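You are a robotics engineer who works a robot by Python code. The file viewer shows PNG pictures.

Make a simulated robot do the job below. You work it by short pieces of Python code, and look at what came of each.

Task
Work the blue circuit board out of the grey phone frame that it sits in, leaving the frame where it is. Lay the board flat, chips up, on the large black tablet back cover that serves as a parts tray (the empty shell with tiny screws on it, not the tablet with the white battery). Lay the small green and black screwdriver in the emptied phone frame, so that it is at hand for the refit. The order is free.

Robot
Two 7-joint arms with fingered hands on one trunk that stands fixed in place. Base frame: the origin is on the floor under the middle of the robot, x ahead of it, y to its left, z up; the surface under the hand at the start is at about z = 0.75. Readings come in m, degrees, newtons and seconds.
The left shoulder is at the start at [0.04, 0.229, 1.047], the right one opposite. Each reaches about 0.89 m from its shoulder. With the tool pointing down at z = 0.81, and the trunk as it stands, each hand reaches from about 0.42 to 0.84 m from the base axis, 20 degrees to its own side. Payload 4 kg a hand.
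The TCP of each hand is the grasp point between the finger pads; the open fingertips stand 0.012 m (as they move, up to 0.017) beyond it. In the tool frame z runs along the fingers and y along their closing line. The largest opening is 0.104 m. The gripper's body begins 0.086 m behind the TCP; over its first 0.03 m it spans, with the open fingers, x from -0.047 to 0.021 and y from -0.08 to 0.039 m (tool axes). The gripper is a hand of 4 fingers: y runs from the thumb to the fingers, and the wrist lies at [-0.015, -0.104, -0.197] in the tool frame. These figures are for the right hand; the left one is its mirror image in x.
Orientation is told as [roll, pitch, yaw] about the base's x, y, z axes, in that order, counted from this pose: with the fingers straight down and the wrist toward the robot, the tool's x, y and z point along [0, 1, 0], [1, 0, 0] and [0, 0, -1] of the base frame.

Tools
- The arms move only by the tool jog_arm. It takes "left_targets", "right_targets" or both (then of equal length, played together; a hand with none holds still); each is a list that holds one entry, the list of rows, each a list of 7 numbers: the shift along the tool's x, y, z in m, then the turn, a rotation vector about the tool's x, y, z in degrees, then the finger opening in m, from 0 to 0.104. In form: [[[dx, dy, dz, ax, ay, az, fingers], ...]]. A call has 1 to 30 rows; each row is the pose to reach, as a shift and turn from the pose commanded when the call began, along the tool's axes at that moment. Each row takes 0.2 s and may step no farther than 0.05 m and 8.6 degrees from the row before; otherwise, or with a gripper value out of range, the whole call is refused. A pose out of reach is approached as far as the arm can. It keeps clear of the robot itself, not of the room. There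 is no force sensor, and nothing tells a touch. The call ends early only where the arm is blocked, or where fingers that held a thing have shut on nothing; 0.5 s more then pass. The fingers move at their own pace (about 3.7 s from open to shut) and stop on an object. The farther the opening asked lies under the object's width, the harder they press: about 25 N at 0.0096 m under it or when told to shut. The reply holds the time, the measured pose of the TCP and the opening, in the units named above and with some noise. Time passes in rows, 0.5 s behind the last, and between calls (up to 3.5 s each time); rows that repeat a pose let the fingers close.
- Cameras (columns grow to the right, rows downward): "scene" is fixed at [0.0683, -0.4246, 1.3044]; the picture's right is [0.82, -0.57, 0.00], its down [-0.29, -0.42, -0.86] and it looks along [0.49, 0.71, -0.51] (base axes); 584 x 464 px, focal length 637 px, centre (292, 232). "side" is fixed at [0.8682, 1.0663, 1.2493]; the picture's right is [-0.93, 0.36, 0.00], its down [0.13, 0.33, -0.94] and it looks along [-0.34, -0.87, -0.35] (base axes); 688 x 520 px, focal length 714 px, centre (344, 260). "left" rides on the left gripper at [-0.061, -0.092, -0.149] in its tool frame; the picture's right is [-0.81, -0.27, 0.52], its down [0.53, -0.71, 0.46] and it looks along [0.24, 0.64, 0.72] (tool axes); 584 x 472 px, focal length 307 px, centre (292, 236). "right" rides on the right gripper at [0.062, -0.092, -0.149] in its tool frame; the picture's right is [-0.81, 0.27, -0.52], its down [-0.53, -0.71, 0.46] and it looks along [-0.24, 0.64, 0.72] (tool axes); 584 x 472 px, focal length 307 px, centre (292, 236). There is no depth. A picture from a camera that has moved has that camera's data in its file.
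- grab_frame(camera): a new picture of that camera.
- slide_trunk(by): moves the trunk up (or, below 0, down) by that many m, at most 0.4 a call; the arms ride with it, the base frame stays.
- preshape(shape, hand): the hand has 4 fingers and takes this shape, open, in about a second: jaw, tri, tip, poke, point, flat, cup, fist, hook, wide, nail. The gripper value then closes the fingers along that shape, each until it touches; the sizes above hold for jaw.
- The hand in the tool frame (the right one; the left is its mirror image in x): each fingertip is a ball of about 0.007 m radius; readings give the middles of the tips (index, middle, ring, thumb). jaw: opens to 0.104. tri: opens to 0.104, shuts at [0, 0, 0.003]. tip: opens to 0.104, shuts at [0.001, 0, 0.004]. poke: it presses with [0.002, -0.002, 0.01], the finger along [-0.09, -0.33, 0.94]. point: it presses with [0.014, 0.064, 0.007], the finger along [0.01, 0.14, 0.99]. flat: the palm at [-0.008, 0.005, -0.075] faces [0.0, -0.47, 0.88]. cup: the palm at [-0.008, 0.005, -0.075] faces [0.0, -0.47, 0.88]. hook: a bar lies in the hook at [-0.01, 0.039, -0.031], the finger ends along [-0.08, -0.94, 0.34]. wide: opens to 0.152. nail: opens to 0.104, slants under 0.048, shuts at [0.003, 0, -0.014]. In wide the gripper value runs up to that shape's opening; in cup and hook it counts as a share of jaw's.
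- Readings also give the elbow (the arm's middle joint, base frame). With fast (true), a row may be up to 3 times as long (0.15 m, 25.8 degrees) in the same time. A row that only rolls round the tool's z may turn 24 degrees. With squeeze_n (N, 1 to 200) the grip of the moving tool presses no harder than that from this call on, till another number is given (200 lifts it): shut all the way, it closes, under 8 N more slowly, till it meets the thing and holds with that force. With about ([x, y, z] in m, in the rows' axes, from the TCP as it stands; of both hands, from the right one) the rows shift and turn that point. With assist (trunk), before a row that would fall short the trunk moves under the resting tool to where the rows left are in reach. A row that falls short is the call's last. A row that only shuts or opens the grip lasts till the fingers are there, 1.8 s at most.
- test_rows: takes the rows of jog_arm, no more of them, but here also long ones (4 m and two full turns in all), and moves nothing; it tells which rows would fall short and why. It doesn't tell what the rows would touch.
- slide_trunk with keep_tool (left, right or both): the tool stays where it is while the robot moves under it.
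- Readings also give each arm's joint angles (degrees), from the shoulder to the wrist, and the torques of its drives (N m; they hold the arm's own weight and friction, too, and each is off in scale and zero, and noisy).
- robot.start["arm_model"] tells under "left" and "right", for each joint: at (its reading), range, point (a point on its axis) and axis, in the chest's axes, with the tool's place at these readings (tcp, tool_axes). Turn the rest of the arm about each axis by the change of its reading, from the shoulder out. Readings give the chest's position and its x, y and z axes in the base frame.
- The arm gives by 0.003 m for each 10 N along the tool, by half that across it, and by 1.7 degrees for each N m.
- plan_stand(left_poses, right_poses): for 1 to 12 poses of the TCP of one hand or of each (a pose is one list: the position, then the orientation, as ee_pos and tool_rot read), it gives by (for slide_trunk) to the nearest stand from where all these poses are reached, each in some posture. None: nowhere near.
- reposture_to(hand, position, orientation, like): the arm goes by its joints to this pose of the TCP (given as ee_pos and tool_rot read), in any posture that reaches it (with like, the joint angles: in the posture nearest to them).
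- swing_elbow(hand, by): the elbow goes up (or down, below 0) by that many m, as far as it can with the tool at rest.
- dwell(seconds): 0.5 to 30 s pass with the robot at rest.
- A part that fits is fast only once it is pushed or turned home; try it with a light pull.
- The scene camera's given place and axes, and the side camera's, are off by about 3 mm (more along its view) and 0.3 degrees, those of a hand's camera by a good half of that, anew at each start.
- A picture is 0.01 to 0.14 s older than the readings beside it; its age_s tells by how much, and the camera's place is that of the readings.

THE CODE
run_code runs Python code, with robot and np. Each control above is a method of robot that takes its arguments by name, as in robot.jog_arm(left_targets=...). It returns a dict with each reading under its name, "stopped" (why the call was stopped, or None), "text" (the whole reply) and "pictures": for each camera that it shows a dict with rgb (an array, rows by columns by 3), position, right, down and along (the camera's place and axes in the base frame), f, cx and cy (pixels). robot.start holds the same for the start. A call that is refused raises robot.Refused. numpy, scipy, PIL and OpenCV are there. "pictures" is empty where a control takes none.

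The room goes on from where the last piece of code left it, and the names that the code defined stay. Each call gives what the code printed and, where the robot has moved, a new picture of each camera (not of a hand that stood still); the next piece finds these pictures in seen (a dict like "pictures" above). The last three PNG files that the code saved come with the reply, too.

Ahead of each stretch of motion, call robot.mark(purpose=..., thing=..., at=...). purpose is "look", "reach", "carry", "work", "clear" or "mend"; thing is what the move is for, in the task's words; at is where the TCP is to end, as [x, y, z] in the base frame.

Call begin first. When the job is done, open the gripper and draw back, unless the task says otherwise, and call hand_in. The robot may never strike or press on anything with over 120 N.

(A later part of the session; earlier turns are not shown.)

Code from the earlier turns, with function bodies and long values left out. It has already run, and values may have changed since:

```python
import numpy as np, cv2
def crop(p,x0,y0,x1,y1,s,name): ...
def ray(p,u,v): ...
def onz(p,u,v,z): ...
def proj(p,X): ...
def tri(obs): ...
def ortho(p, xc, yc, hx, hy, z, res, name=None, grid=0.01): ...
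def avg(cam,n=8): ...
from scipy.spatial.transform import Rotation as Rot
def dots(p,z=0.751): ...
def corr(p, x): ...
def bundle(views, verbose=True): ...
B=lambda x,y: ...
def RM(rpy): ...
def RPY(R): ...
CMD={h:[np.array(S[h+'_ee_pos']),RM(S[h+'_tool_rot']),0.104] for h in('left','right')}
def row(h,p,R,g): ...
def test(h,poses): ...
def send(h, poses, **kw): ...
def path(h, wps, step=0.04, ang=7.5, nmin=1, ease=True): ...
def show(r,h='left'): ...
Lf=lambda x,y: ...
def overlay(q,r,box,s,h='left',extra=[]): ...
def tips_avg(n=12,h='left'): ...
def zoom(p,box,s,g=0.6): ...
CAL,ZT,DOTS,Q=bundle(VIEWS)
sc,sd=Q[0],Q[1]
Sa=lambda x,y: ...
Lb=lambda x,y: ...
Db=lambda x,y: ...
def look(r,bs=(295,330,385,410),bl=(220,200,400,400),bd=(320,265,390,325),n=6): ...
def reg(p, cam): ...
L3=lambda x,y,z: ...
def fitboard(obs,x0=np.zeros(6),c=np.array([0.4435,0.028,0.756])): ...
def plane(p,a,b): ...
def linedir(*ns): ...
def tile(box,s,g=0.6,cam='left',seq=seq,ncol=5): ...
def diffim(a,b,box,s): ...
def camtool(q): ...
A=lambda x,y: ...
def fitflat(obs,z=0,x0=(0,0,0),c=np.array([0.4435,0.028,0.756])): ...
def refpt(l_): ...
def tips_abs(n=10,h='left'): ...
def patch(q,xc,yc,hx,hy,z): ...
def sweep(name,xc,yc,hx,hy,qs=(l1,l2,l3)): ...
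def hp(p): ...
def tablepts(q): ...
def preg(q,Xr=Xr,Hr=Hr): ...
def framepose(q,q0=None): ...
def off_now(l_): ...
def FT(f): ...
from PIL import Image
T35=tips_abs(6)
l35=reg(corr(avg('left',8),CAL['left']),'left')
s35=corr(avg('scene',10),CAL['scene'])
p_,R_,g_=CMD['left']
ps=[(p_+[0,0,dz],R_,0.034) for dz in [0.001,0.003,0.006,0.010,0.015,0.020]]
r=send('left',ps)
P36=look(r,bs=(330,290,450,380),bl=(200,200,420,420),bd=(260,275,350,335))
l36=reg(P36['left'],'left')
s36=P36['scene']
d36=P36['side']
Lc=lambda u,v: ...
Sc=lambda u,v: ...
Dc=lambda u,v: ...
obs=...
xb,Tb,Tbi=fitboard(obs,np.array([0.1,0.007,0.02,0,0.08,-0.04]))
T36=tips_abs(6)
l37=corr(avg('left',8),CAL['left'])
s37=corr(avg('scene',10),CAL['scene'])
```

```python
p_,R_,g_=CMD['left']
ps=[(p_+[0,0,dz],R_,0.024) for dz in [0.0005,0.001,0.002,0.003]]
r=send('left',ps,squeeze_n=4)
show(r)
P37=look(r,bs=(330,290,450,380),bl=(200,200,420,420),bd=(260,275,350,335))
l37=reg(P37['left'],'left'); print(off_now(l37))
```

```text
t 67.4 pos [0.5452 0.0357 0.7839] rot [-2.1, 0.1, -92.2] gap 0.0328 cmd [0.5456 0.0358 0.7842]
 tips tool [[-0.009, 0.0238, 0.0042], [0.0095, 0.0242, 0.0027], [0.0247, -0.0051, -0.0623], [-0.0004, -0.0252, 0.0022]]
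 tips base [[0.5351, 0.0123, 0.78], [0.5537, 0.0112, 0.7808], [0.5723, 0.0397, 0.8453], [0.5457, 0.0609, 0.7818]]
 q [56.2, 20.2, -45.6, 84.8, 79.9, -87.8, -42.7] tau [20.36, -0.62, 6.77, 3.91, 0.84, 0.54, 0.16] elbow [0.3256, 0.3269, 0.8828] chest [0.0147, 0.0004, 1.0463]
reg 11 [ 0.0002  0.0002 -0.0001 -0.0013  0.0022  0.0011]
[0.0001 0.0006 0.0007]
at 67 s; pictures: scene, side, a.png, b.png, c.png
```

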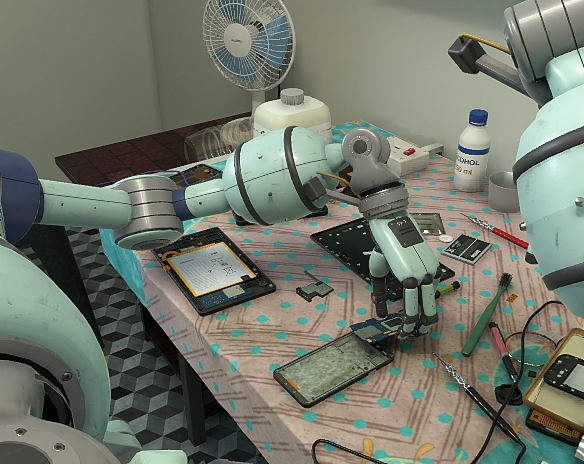

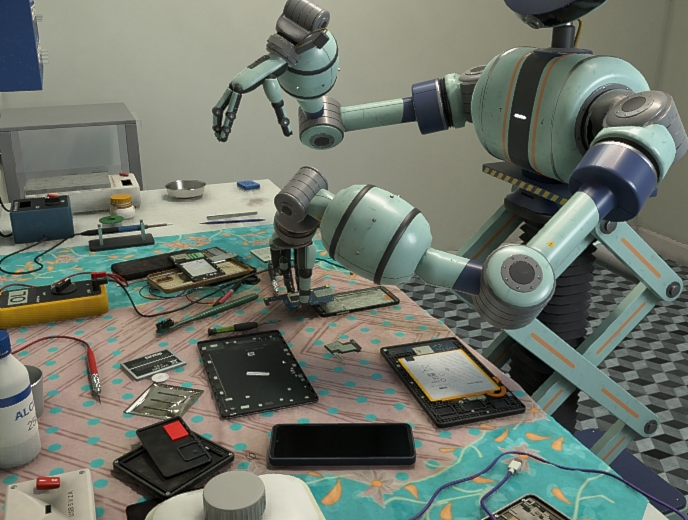

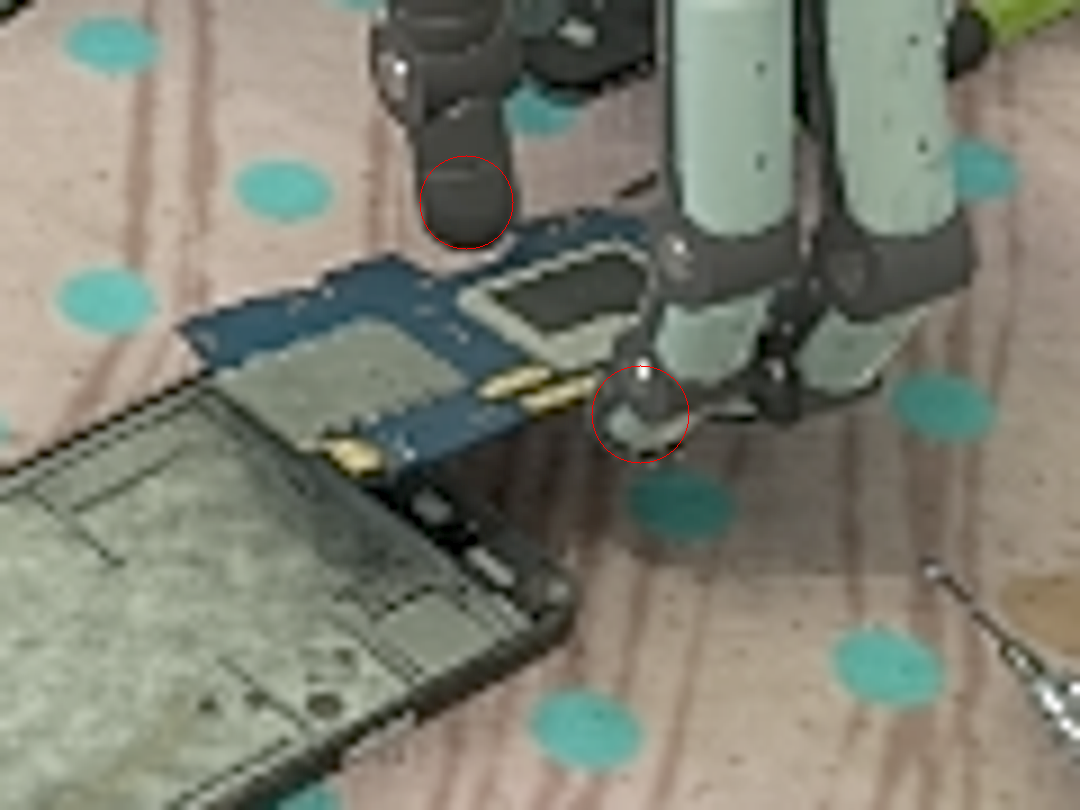

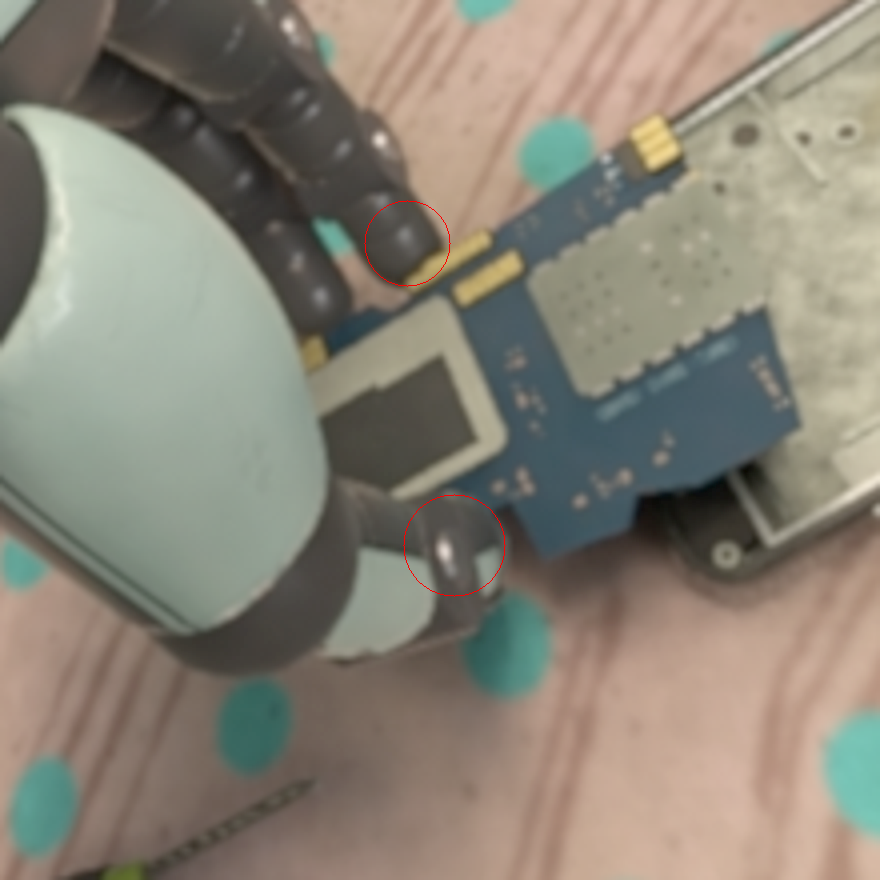

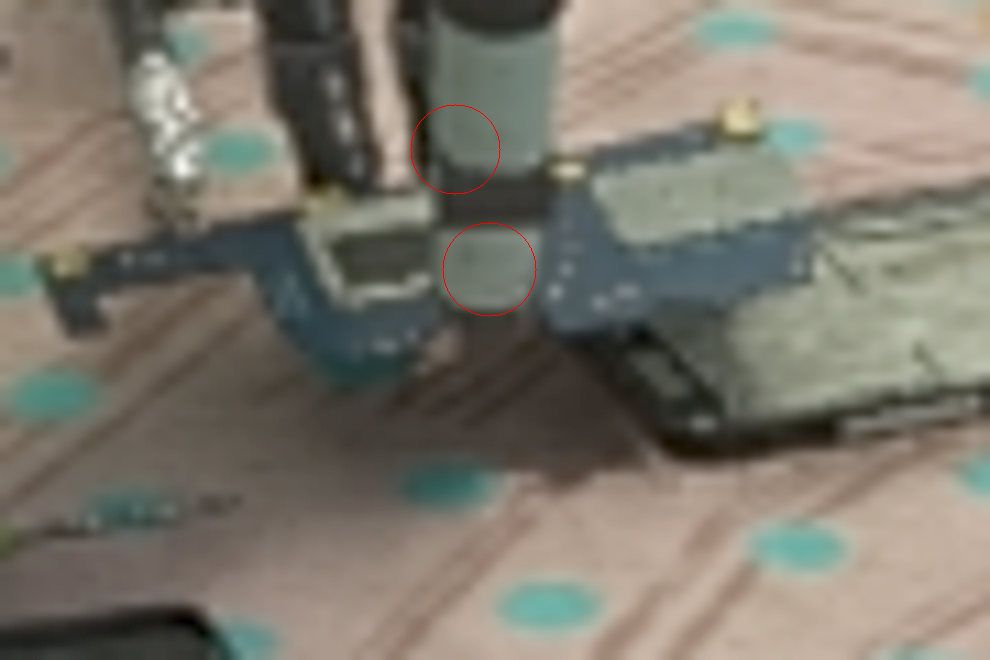

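```python
s37=P37['scene']; d37=P37['side']
obs=[('gold near',l37,Lc(656,142)),('gold short',l37,Lc(490,279)),('chip c',l37,Lc(442,356)),('chip c1',l37,Lc(477,439)),('notch corner',l37,Lc(548,559)),('near corner',l37,Lc(801,424)),
('gold near',s37,Sc(354,454)),('gold short',s37,Sc(514,382)),('chip c',s37,Sc(548,335)),('chip c1',s37,Sc(490,301)),('notch corner',s37,Sc(390,254)),('near corner',s37,Sc(178,325)),
('gold near',d37,Dc(738,117)),('gold far',d37,Dc(66,263)),('gold mid',d37,Dc(320,198))]
xb,Tb,Tbi=fitboard(obs,xb)
pa=CMD['left'][0]-off_now(l37); Ra=CMD['left'][1]
Rb=Rot.from_rotvec(xb[3:]).as_matrix(); Rrel=Ra.T@Rb
OUT=np.array([(0.391,0.0085),(0.505,0.0085),(0.505,0.03),(0.498,0.03),(0.498,0.018),(0.475,0.018),(0.472,0.047),(0.458,0.053),(0.45,0.0474),(0.436,0.0474),(0.4353,0.0564),(0.3968,0.0571),(0.391,0.04)]); OUT=np.c_[OUT,np.full(len(OUT),0.754)]
OUTt=(Tb(OUT)-pa)@Ra
TIPt=(tips_abs(6)-CMD['left'][0])@Ra
cen_t=(Tb([0.448,0.0325,0.754])-pa)@Ra
def place(yawb,cxy,rollb=-4.0,floor=0.752):
    Rbd=Rot.from_euler('xz',[rollb,yawb],degrees=True).as_matrix(); Rt=Rbd@Rrel.T
    pt=np.r_[cxy,0]-Rt@cen_t
    pt[2]+=floor-(pt+OUTt@Rt.T)[:,2].min()
    return pt,Rt
ims=[]
for pic in (sc,sd):
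    im=ortho(pic,0.668,0.2,0.08,0.125,0.752,0.00025)
    im=(255*(im/255.)**0.6).astype(np.uint8)
    for yawb,col in [(70,(255,0,0))]:
        pt,Rt=place(yawb,[0.668,0.19]); W=pt+OUTt@Rt.T
        print(pt,RPY(Rt),np.round(W[:,2],4),pt+TIPt@Rt.T)
        cv2.polylines(im,[np.c_[(0.325-W[:,1])/0.00025,(0.748-W[:,0])/0.00025].astype(np.int32)],True,col,1)
    ims.append(im)
Image.fromarray(np.vstack(ims)).save('a.png')
```

```text
shift [0.0995 0.0095 0.0197] rot [-6.1666  4.5297 -2.8681] rms 0.426267491233847
[0.6735 0.1853 0.7639] [  2.3887   2.243  -19.389 ] [0.7554 0.7554 0.7539 0.7539 0.7547 0.7547 0.7527 0.7523 0.7527 0.7527
 0.752  0.752  0.7532] [[0.6927 0.1687 0.7584]
 [0.6988 0.1856 0.76  ]
 [0.6781 0.2069 0.8267]
 [0.6496 0.1932 0.7616]]
[0.6735 0.1853 0.7639] [  2.3887   2.243  -19.389 ] [0.7554 0.7554 0.7539 0.7539 0.7547 0.7547 0.7527 0.7523 0.7527 0.7527
 0.752  0.752  0.7532] [[0.6927 0.1687 0.7584]
 [0.6988 0.1856 0.76  ]
 [0.6781 0.2069 0.8267]
 [0.6496 0.1932 0.7616]]
at 67 s; pictures: scene, side, a.png
```

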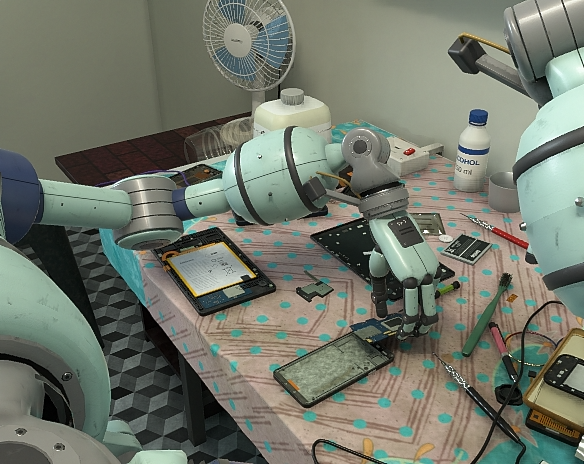

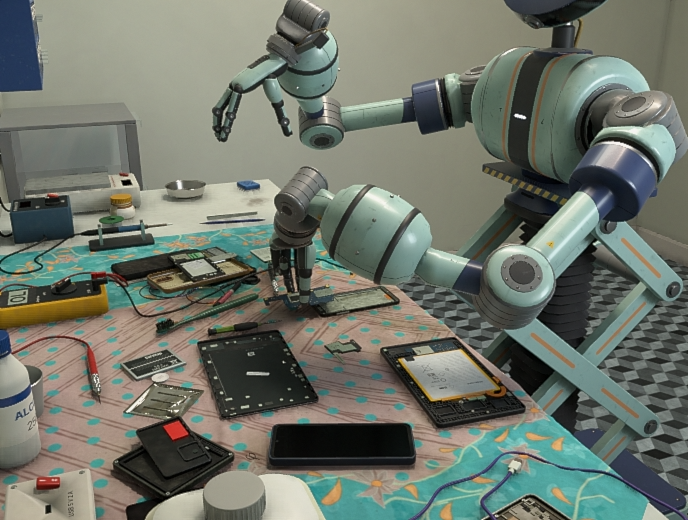

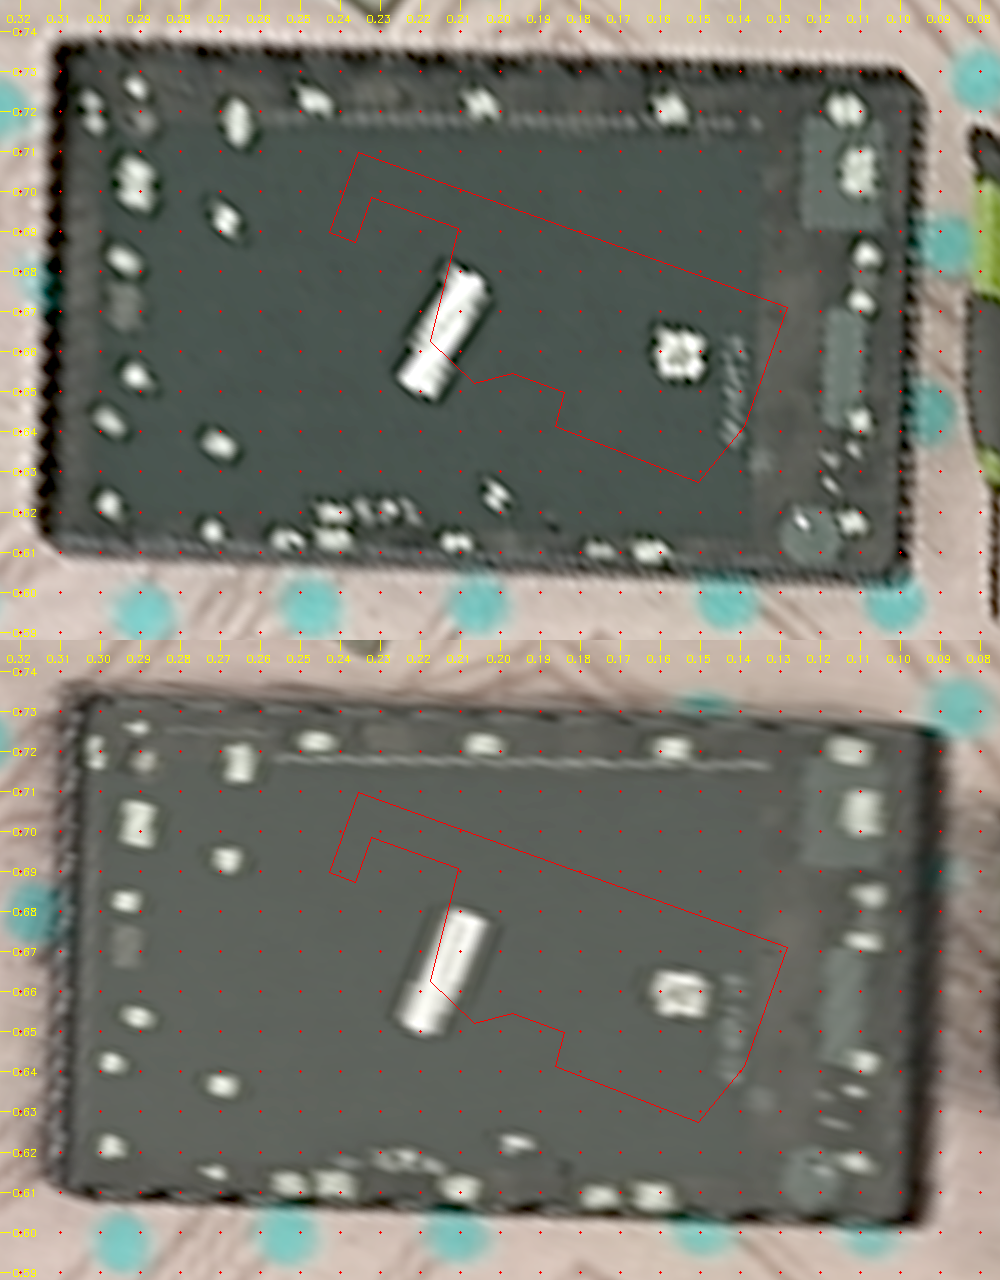

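```python
pt,Rt=place(80,[0.669,0.2],rollb=-5.0); ot=RPY(Rt); print(pt,ot)
robot.mark(purpose='carry',thing='blue circuit board',at=[float(v) for v in pt])
p_=CMD['left'][0]; o_=RPY(CMD['left'][1])
mix=lambda s,z:(np.r_[(p_+(pt-p_)*s)[:2],z],o_+(ot-o_)*s,0.024)
ps=path('left',[mix(0.06,0.795),mix(0.5,0.798),mix(0.93,0.790),mix(1,pt[2]+0.009)],step=0.015,ang=6)
print(len(ps))
t_=robot.test_rows(left_targets=[[row('left',*q) for q in ps]]); print(t_['text'][:400])
```

```text
[0.6751 0.1963 0.7644] [ 2.378   1.2431 -9.3893]
17
every row is in reach
left fingertips at the last pose, as now bent (base frame): [[0.697, 0.184, 0.768], [0.7, 0.202, 0.77], [0.674, 0.219, 0.836], [0.65, 0.201, 0.771]]
at 67 s; pictures: scene, side
```

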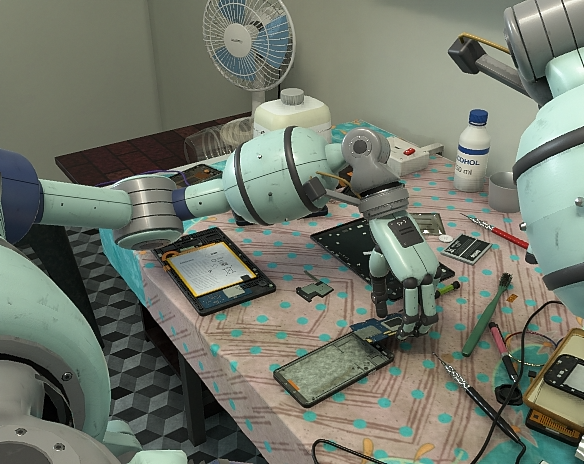

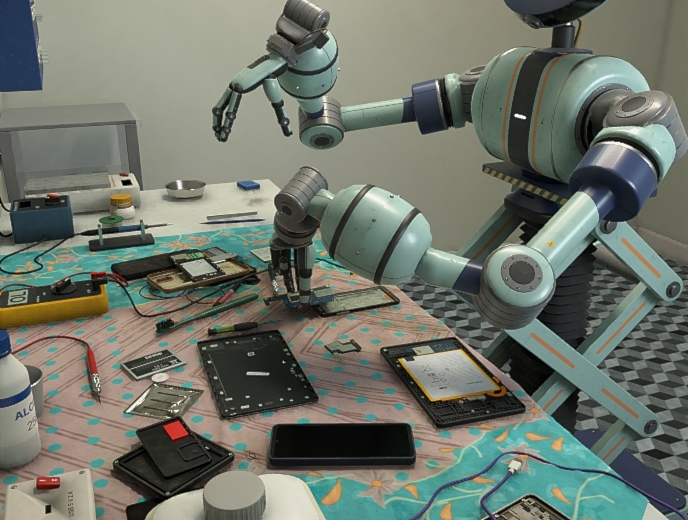

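```python
r=send('left',ps)
show(r)
P38=look(r,bs=(305,200,460,305),bl=(180,160,460,420),bd=(190,315,330,425))
```

```text
t 71.2 pos [0.6749 0.1978 0.7718] rot [2.5, 1.1, -9.5] gap 0.0328 cmd [0.6751 0.1963 0.7734]
 tips tool [[-0.009, 0.0238, 0.0042], [0.0095, 0.0242, 0.0027], [0.0247, -0.0051, -0.0623], [-0.0006, -0.0257, 0.0028]]
 tips base [[0.6968, 0.1852, 0.7668], [0.7003, 0.2033, 0.7691], [0.6747, 0.2201, 0.8352], [0.6494, 0.2016, 0.7695]]
 q [53.8, 28.6, -41.9, 85.2, 36.1, -79.1, 23.9] tau [20.2, 2.09, 6.22, 4.14, -0.08, 0.72, 0.12] elbow [0.3071, 0.3769, 0.8796] chest [0.0148, 0.0004, 1.0466]
at 71 s; pictures: scene, left, side, a.png, b.png, c.png
```

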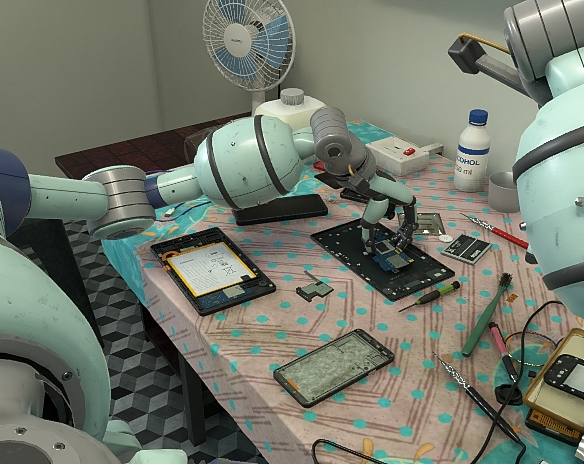

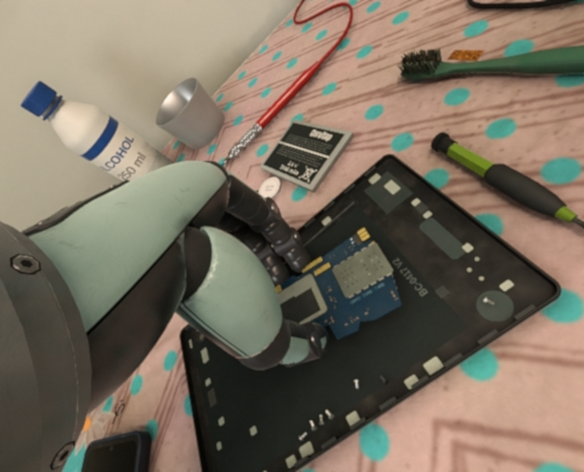

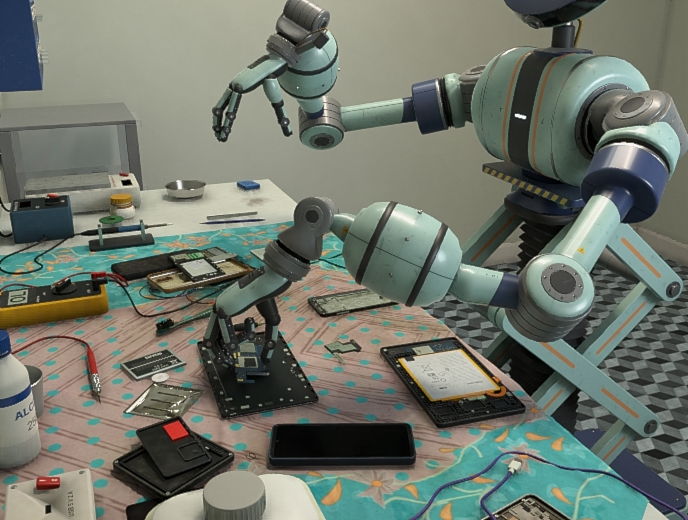

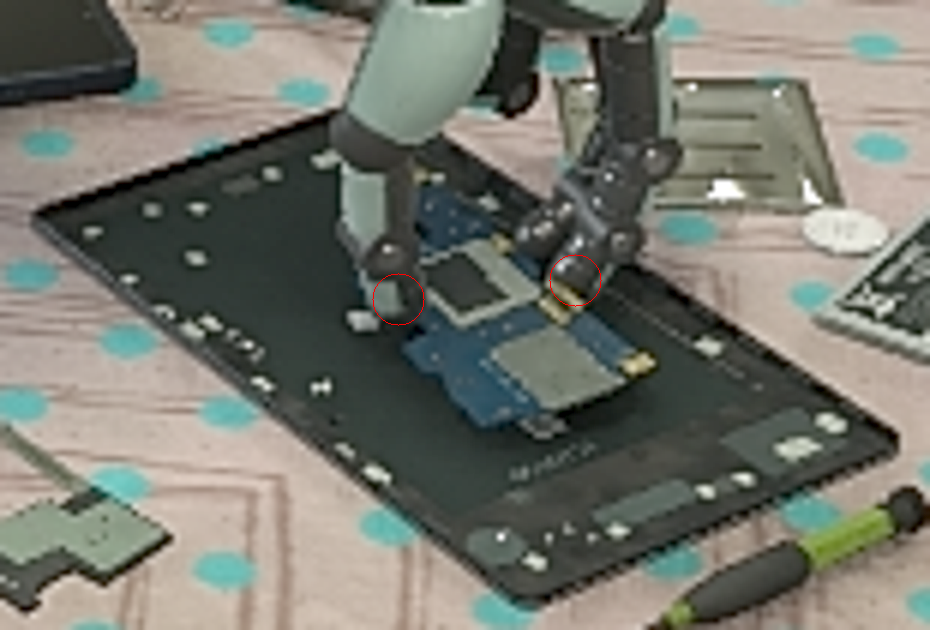

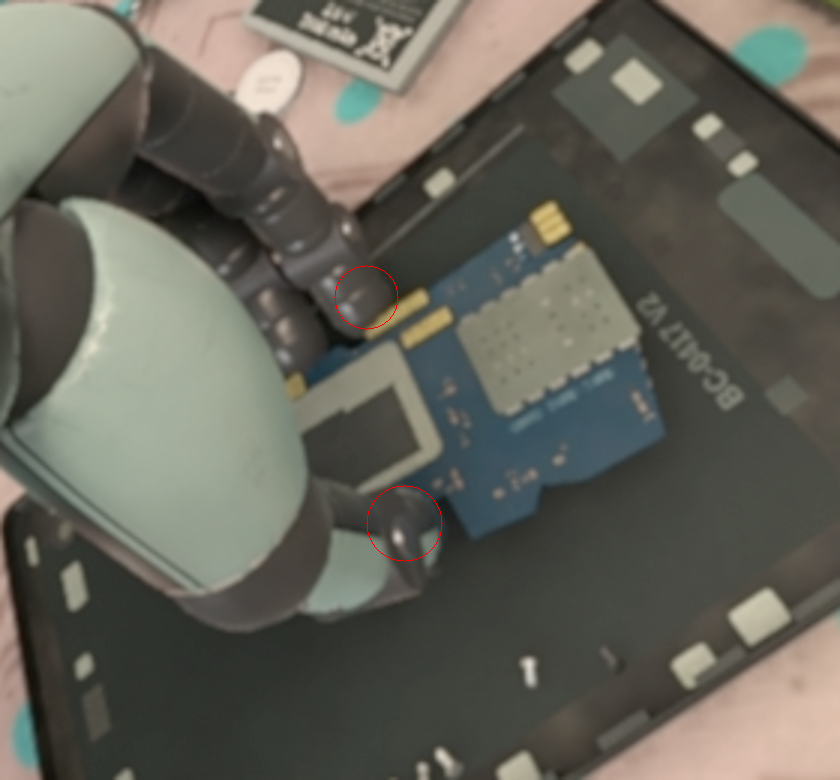

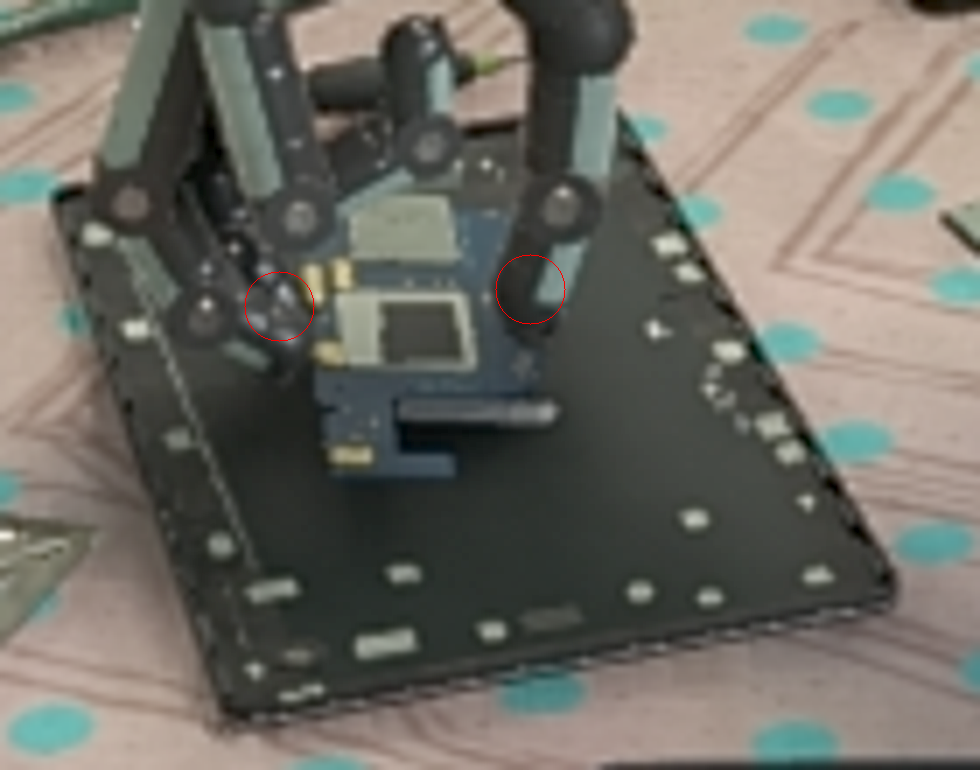

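```python
l38=reg(P38['left'],'left'); s38=P38['scene']; d38=P38['side']; print(off_now(l38))
Lc=lambda u,v:np.array([180+u/3,160+v/3]); Sc=lambda u,v:np.array([305+u/6,200+v/6]); Dc=lambda u,v:np.array([190+u/7,315+v/7])
obs=[('gold near',l38,Lc(551,222)),('gold short',l38,Lc(427,327)),('chip c',l38,Lc(392,386)),('chip c1',l38,Lc(418,448)),('notch corner',l38,Lc(474,539)),('near corner',l38,Lc(664,435)),
('gold near',s38,Sc(638,363)),('near corner',s38,Sc(480,428)),('notch corner',s38,Sc(401,345)),('gold mid',s38,Sc(501,243)),
('gold far',d38,Dc(350,455)),('gold mid',d38,Dc(330,352)),('gold short',d38,Dc(343,274))]
xb2,Tb2,Tbi2=fitboard(obs,np.array([0.22,0.17,0.008,0,0,1.4]))
print(np.round(Tb2(OUT),4))
print(tri([(l38,*Lc(636,80)),(s38,*Sc(795,447))]),tri([(l38,*Lc(440,183)),(s38,*Sc(708,346)),(d38,*Dc(136,328))]),tri([(l38,*Lc(760,616)),(s38,*Sc(377,472)),(d38,*Dc(668,245))]))
```

```text
reg 14 [-0.0002 -0.0011  0.0016  0.0026  0.0027  0.0006]
[-0.0013 -0.0015  0.0016]
shift [0.2303 0.1679 0.0083] rot [-4.663  -4.2161 80.0027] rms 0.4532475811502962
[[0.684  0.1408 0.7641]
 [0.7037 0.2531 0.7645]
 [0.6826 0.2568 0.7623]
 [0.6814 0.2499 0.7623]
 [0.6931 0.2479 0.7635]
 [0.6892 0.2252 0.7634]
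 [0.6603 0.2272 0.7605]
 [0.652  0.2145 0.7598]
 [0.6561 0.2056 0.7604]
 [0.6537 0.1918 0.7603]
 [0.6447 0.1927 0.7594]
 [0.6374 0.1549 0.7592]
 [0.6532 0.1462 0.7609]]
(array([0.7043, 0.1102, 0.7529]), [0.00035815954004067335, 0.0003581595400408396]) (array([0.7206, 0.1573, 0.7523]), [0.00016412775010611166, 0.0005075700113850714, 0.00036854430640579673]) (array([0.6094, 0.162 , 0.7526]), [0.0003331356476407996, 0.00042176316763249883, 0.0002793243369452154])
at 71 s; pictures: none, as the robot has not moved
```

```python
p_,R_,g_=CMD['left']
r=send('left',[(p_+[0,0,-dz],R_,0.024) for dz in [0.002,0.0045,0.0062,0.0072]])
show(r)
robot.mark(purpose='clear',thing='blue circuit board',at=[0.675,0.196,0.79])
p_,R_,g_=CMD['left']
r=send('left',[(p_.copy(),R_,0.055)])
show(r)
P39=look(r,bs=(305,200,460,305),bl=(180,160,460,420),bd=(190,315,330,425))
```

```text
t 72.2 pos [0.6759 0.1963 0.7656] rot [2.5, 1.1, -9.6] gap 0.0328 cmd [0.6751 0.1963 0.7662]
 tips tool [[-0.009, 0.0238, 0.0042], [0.0095, 0.0242, 0.0027], [0.0247, -0.0051, -0.0623], [-0.0006, -0.0257, 0.0028]]
 tips base [[0.6978, 0.1837, 0.7606], [0.7013, 0.2017, 0.7629], [0.6757, 0.2186, 0.829], [0.6504, 0.2001, 0.7633]]
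 q [53.4, 28.5, -42.1, 84.9, 35.8, -78.3, 23.8] tau [20.39, 1.88, 6.66, 3.86, -0.02, 0.96, 0.15] elbow [0.3054, 0.3757, 0.8803] chest [0.0147, 0.0004, 1.0466]
t 73.7 pos [0.6759 0.1963 0.7655] rot [2.5, 1.1, -9.6] gap 0.0542 cmd [0.6751 0.1963 0.7662]
 tips tool [[-0.0094, 0.035, 0.0041], [0.0083, 0.0337, 0.0041], [0.0249, -0.0071, -0.0563], [-0.0003, -0.0352, 0.0023]]
 tips base [[0.7088, 0.1814, 0.7603], [0.7105, 0.199, 0.7611], [0.6737, 0.2194, 0.823], [0.6411, 0.202, 0.7639]]
 q [53.4, 28.5, -42.1, 84.9, 35.7, -78.3, 23.8] tau [20.48, 2.45, 7.2, 3.93, 0.03, 0.78, 0.06] elbow [0.3054, 0.3757, 0.8803] chest [0.0147, 0.0004, 1.0466]
at 74 s; pictures: scene, left, side, a.png, b.png, c.png
```

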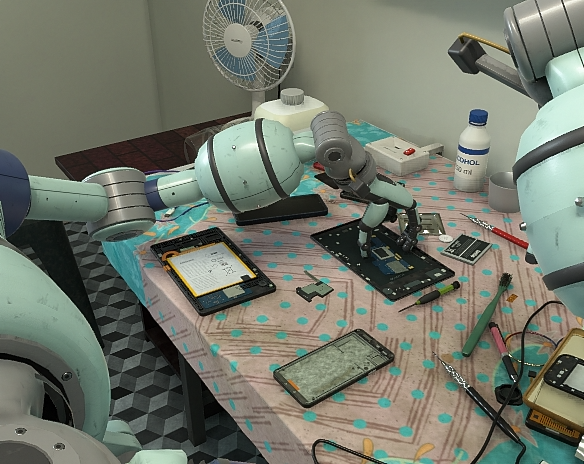

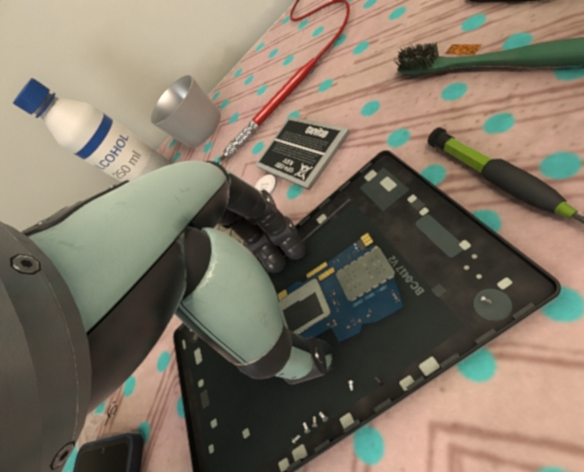

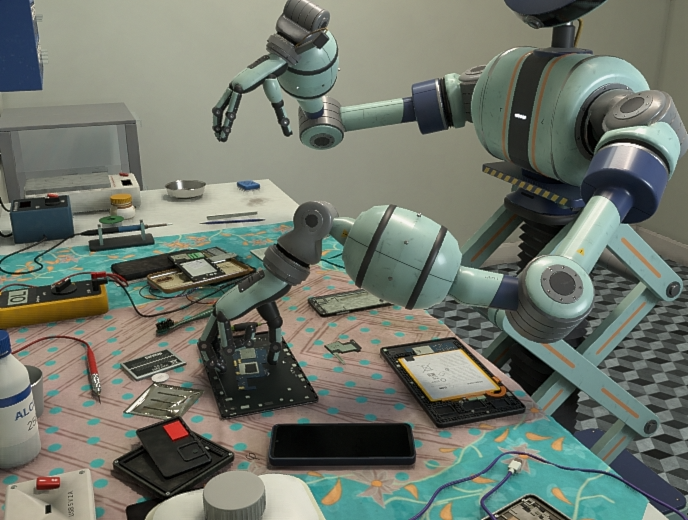

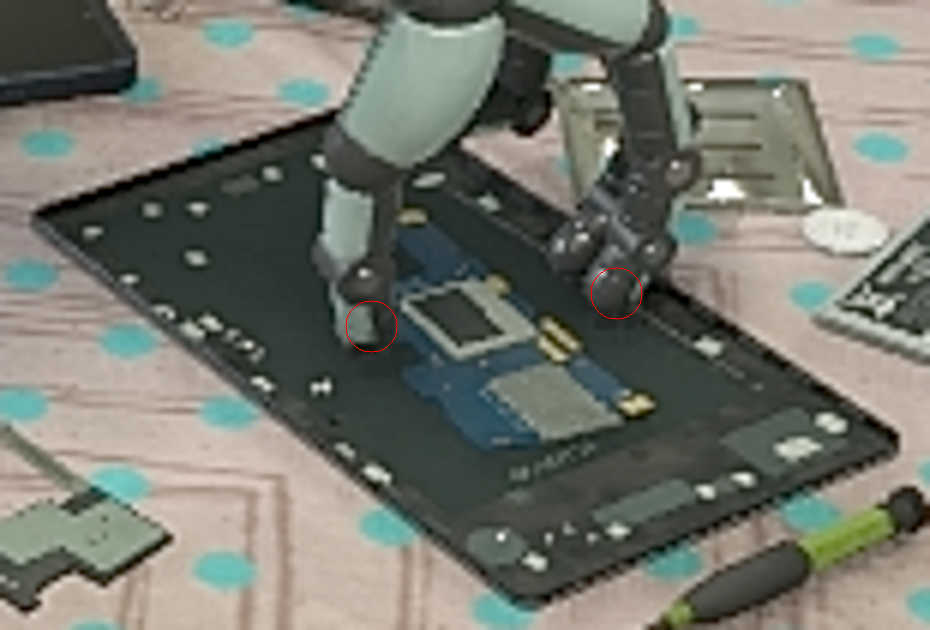

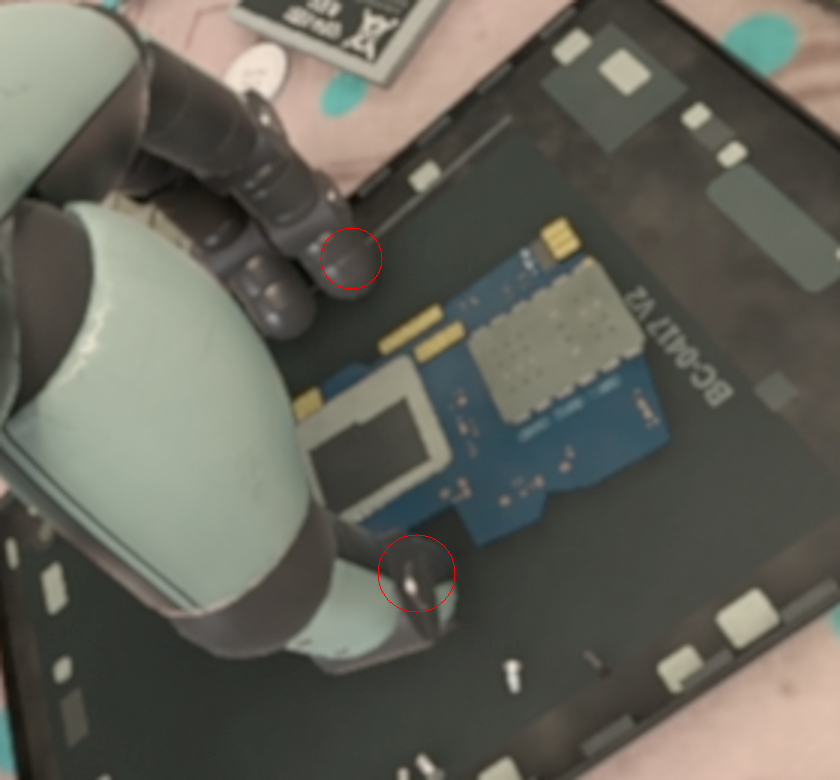

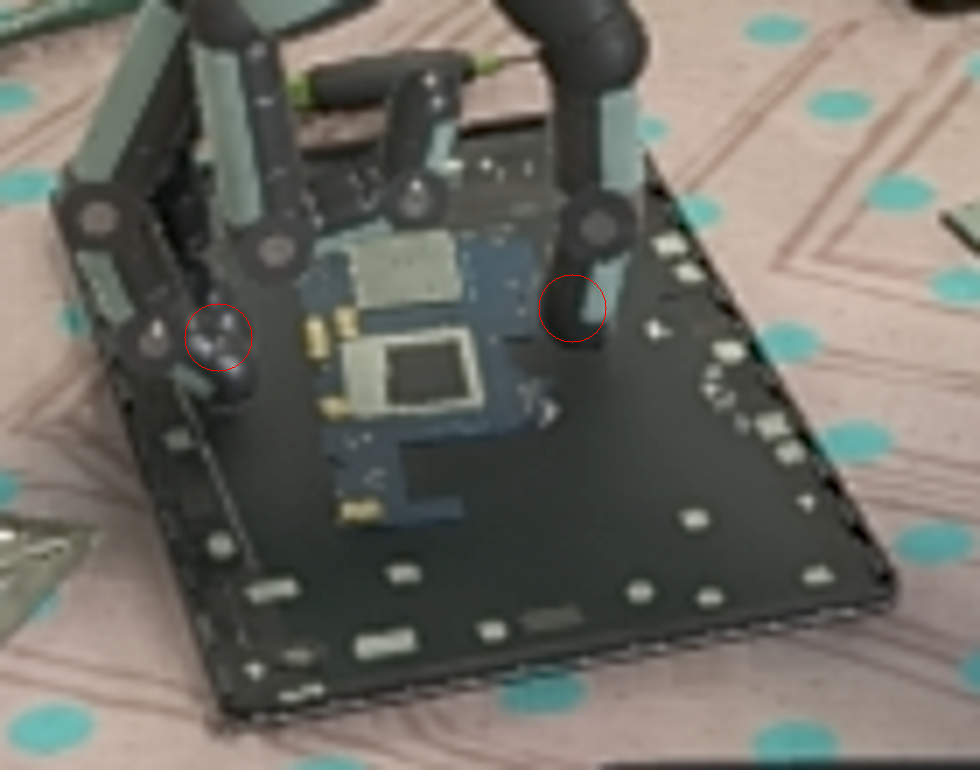

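```python
l39=reg(P39['left'],'left'); s39=P39['scene']; d39=P39['side']; print(off_now(l39))
obs=[('gold near',l39,Lc(560,238)),('gold short',l39,Lc(440,341)),('chip c',l39,Lc(402,399)),('chip c1',l39,Lc(429,458)),('notch corner',l39,Lc(477,546)),('near corner',l39,Lc(669,440)),
('gold near',s39,Sc(636,405)),('near corner',s39,Sc(480,448)),('gold far',s39,Sc(412,216)),('gold mid',s39,Sc(497,284)),
('gold far',d39,Dc(360,510)),('gold mid',d39,Dc(335,407)),('gold short',d39,Dc(347,322))]
xb3,Tb3,Tbi3=fitboard(obs,xb2); print(np.round(Tb3(OUT)[:,2],4))
ims=[ortho(pic,0.648,0.078,0.066,0.028,0.756,0.000125) for pic in (l39,s39,sd)]
Image.fromarray((255*(np.hstack(ims)/255.)**0.7).astype(np.uint8)).save('a.png')
Image.fromarray(zoom(l39,(410,110,584,310),5,0.7)).save('b.png')
```

```text
reg 13 [-0.0005 -0.0005  0.0012  0.0028  0.0004  0.0008]
[-0.0017 -0.0003  0.0002]
shift [ 0.2294  0.1674 -0.002 ] rot [ 1.1605  1.1754 80.7467] rms 0.45207032321469204
[0.7516 0.7514 0.7519 0.7519 0.7516 0.7517 0.7525 0.7526 0.7525 0.7525
 0.7528 0.7529 0.7525]
at 74 s; pictures: a.png, b.png
```

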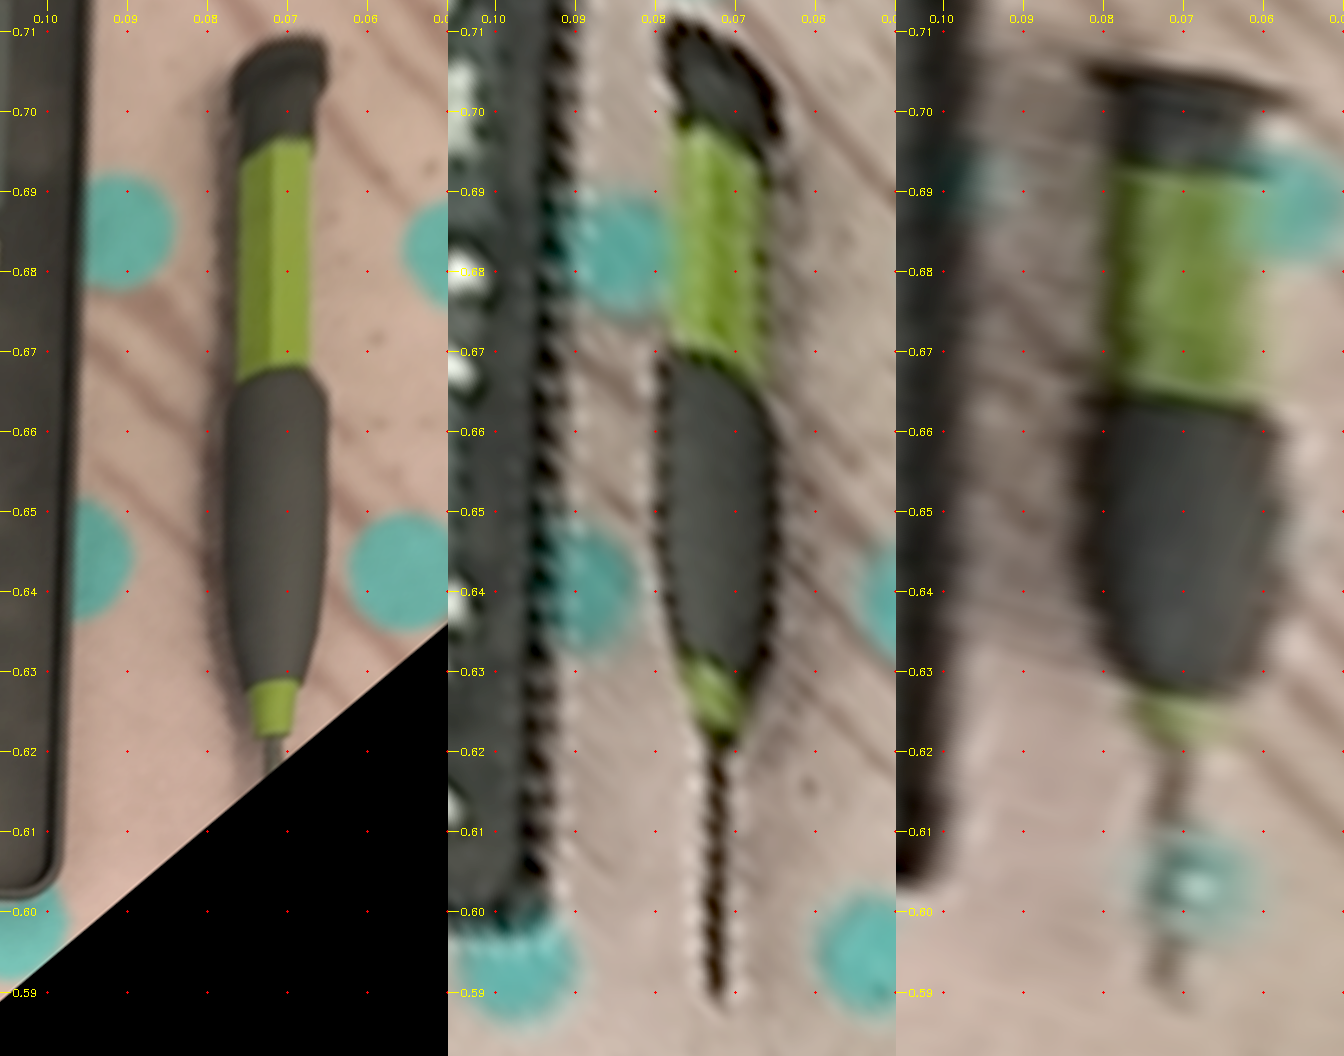

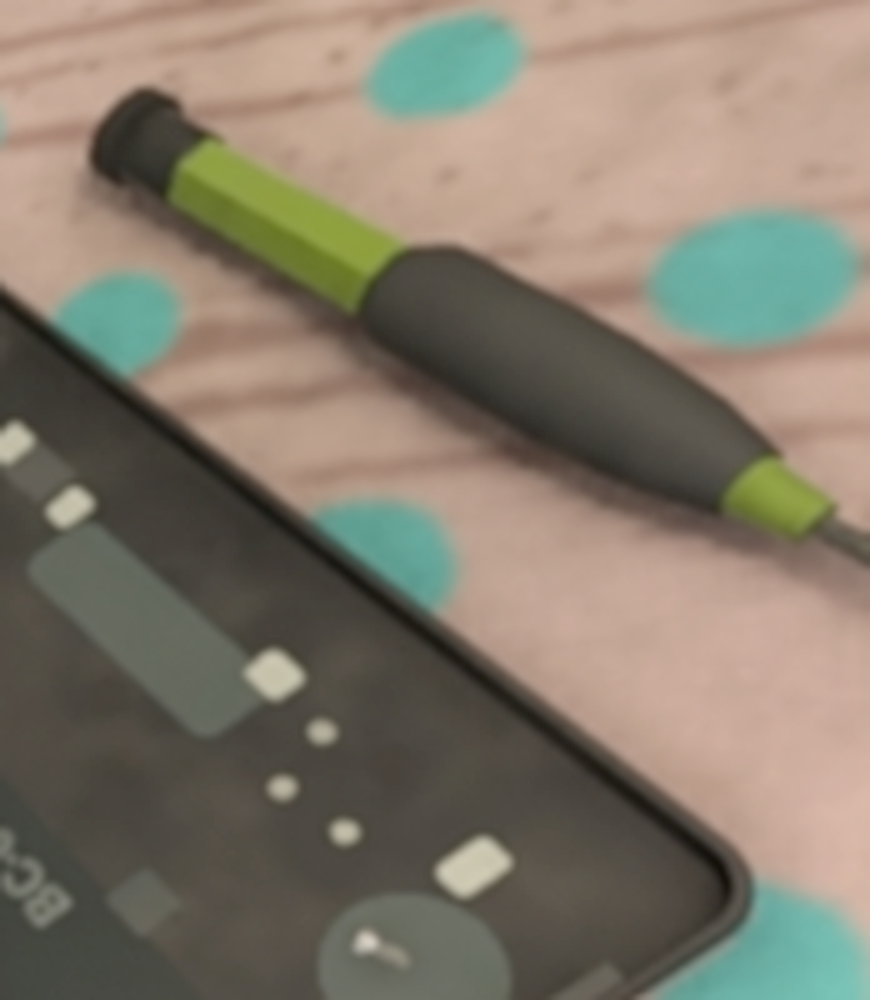

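```python
robot.mark(purpose='reach',thing='small green and black screwdriver',at=[0.653,0.0705,0.762])
p_=CMD['left'][0]; o_=RPY(CMD['left'][1])
ps=path('left',[(p_+[0,0,0.016],o_,0.055),([0.672,0.18,0.797],[1.8,0.9,-21],0.046),([0.660,0.11,0.798],[0,0,-68],0.024),([0.653,0.0705,0.777],[-0.5,0,-90.6],0.017)],step=0.02,ang=7.8)
print(len(ps))
t_=robot.test_rows(left_targets=[[row('left',*q) for q in ps]]); print(t_['text'][:300])
if t_['text'].startswith('every row'):
    r=send('left',ps,squeeze_n=20); show(r)
    P40=look(r,bs=(385,255,485,335),bl=(180,160,460,420),bd=(195,290,280,350))
    l40=reg(P40['left'],'left'); print(off_now(l40)); print(tips_abs(6))
```

```text
15
every row is in reach
left fingertips at the last pose, as now bent (base frame): [[0.643, 0.036, 0.773], [0.66, 0.037, 0.773], [0.678, 0.078, 0.833], [0.653, 0.106, 0.774]]
t 77.3 pos [0.6527 0.0709 0.7766] rot [-0.7, -0.2, -90.6] gap 0.0173 cmd [0.653  0.0705 0.777 ]
 tips tool [[-0.0086, 0.0157, 0.0039], [0.0085, 0.0159, 0.0039], [0.025, -0.0067, -0.0558], [0.0004, -0.0163, 0.0031]]
 tips base [[0.6439, 0.0553, 0.7729], [0.661, 0.0549, 0.7727], [0.6785, 0.0775, 0.8321], [0.6532, 0.0872, 0.7734]]
 q [66.6, 11.7, -42.9, 50.3, 78.6, -87.3, -64.3] tau [23.82, -0.32, 4.82, 4.36, 0.93, 0.41, 0.19] elbow [0.3628, 0.2767, 0.9323] chest [0.0148, 0.0004, 1.0466]
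reg 17 [ 0.0004 -0.0013 -0.0009 -0.0018  0.005   0.0009]
[ 0.0002  0.0014 -0.    ]
[[0.6433 0.0558 0.7728]
 [0.6613 0.0546 0.7727]
 [0.678  0.0776 0.8315]
 [0.6527 0.0868 0.7738]]
at 77 s; pictures: scene, left, side, a.png, b.png, c.png
```

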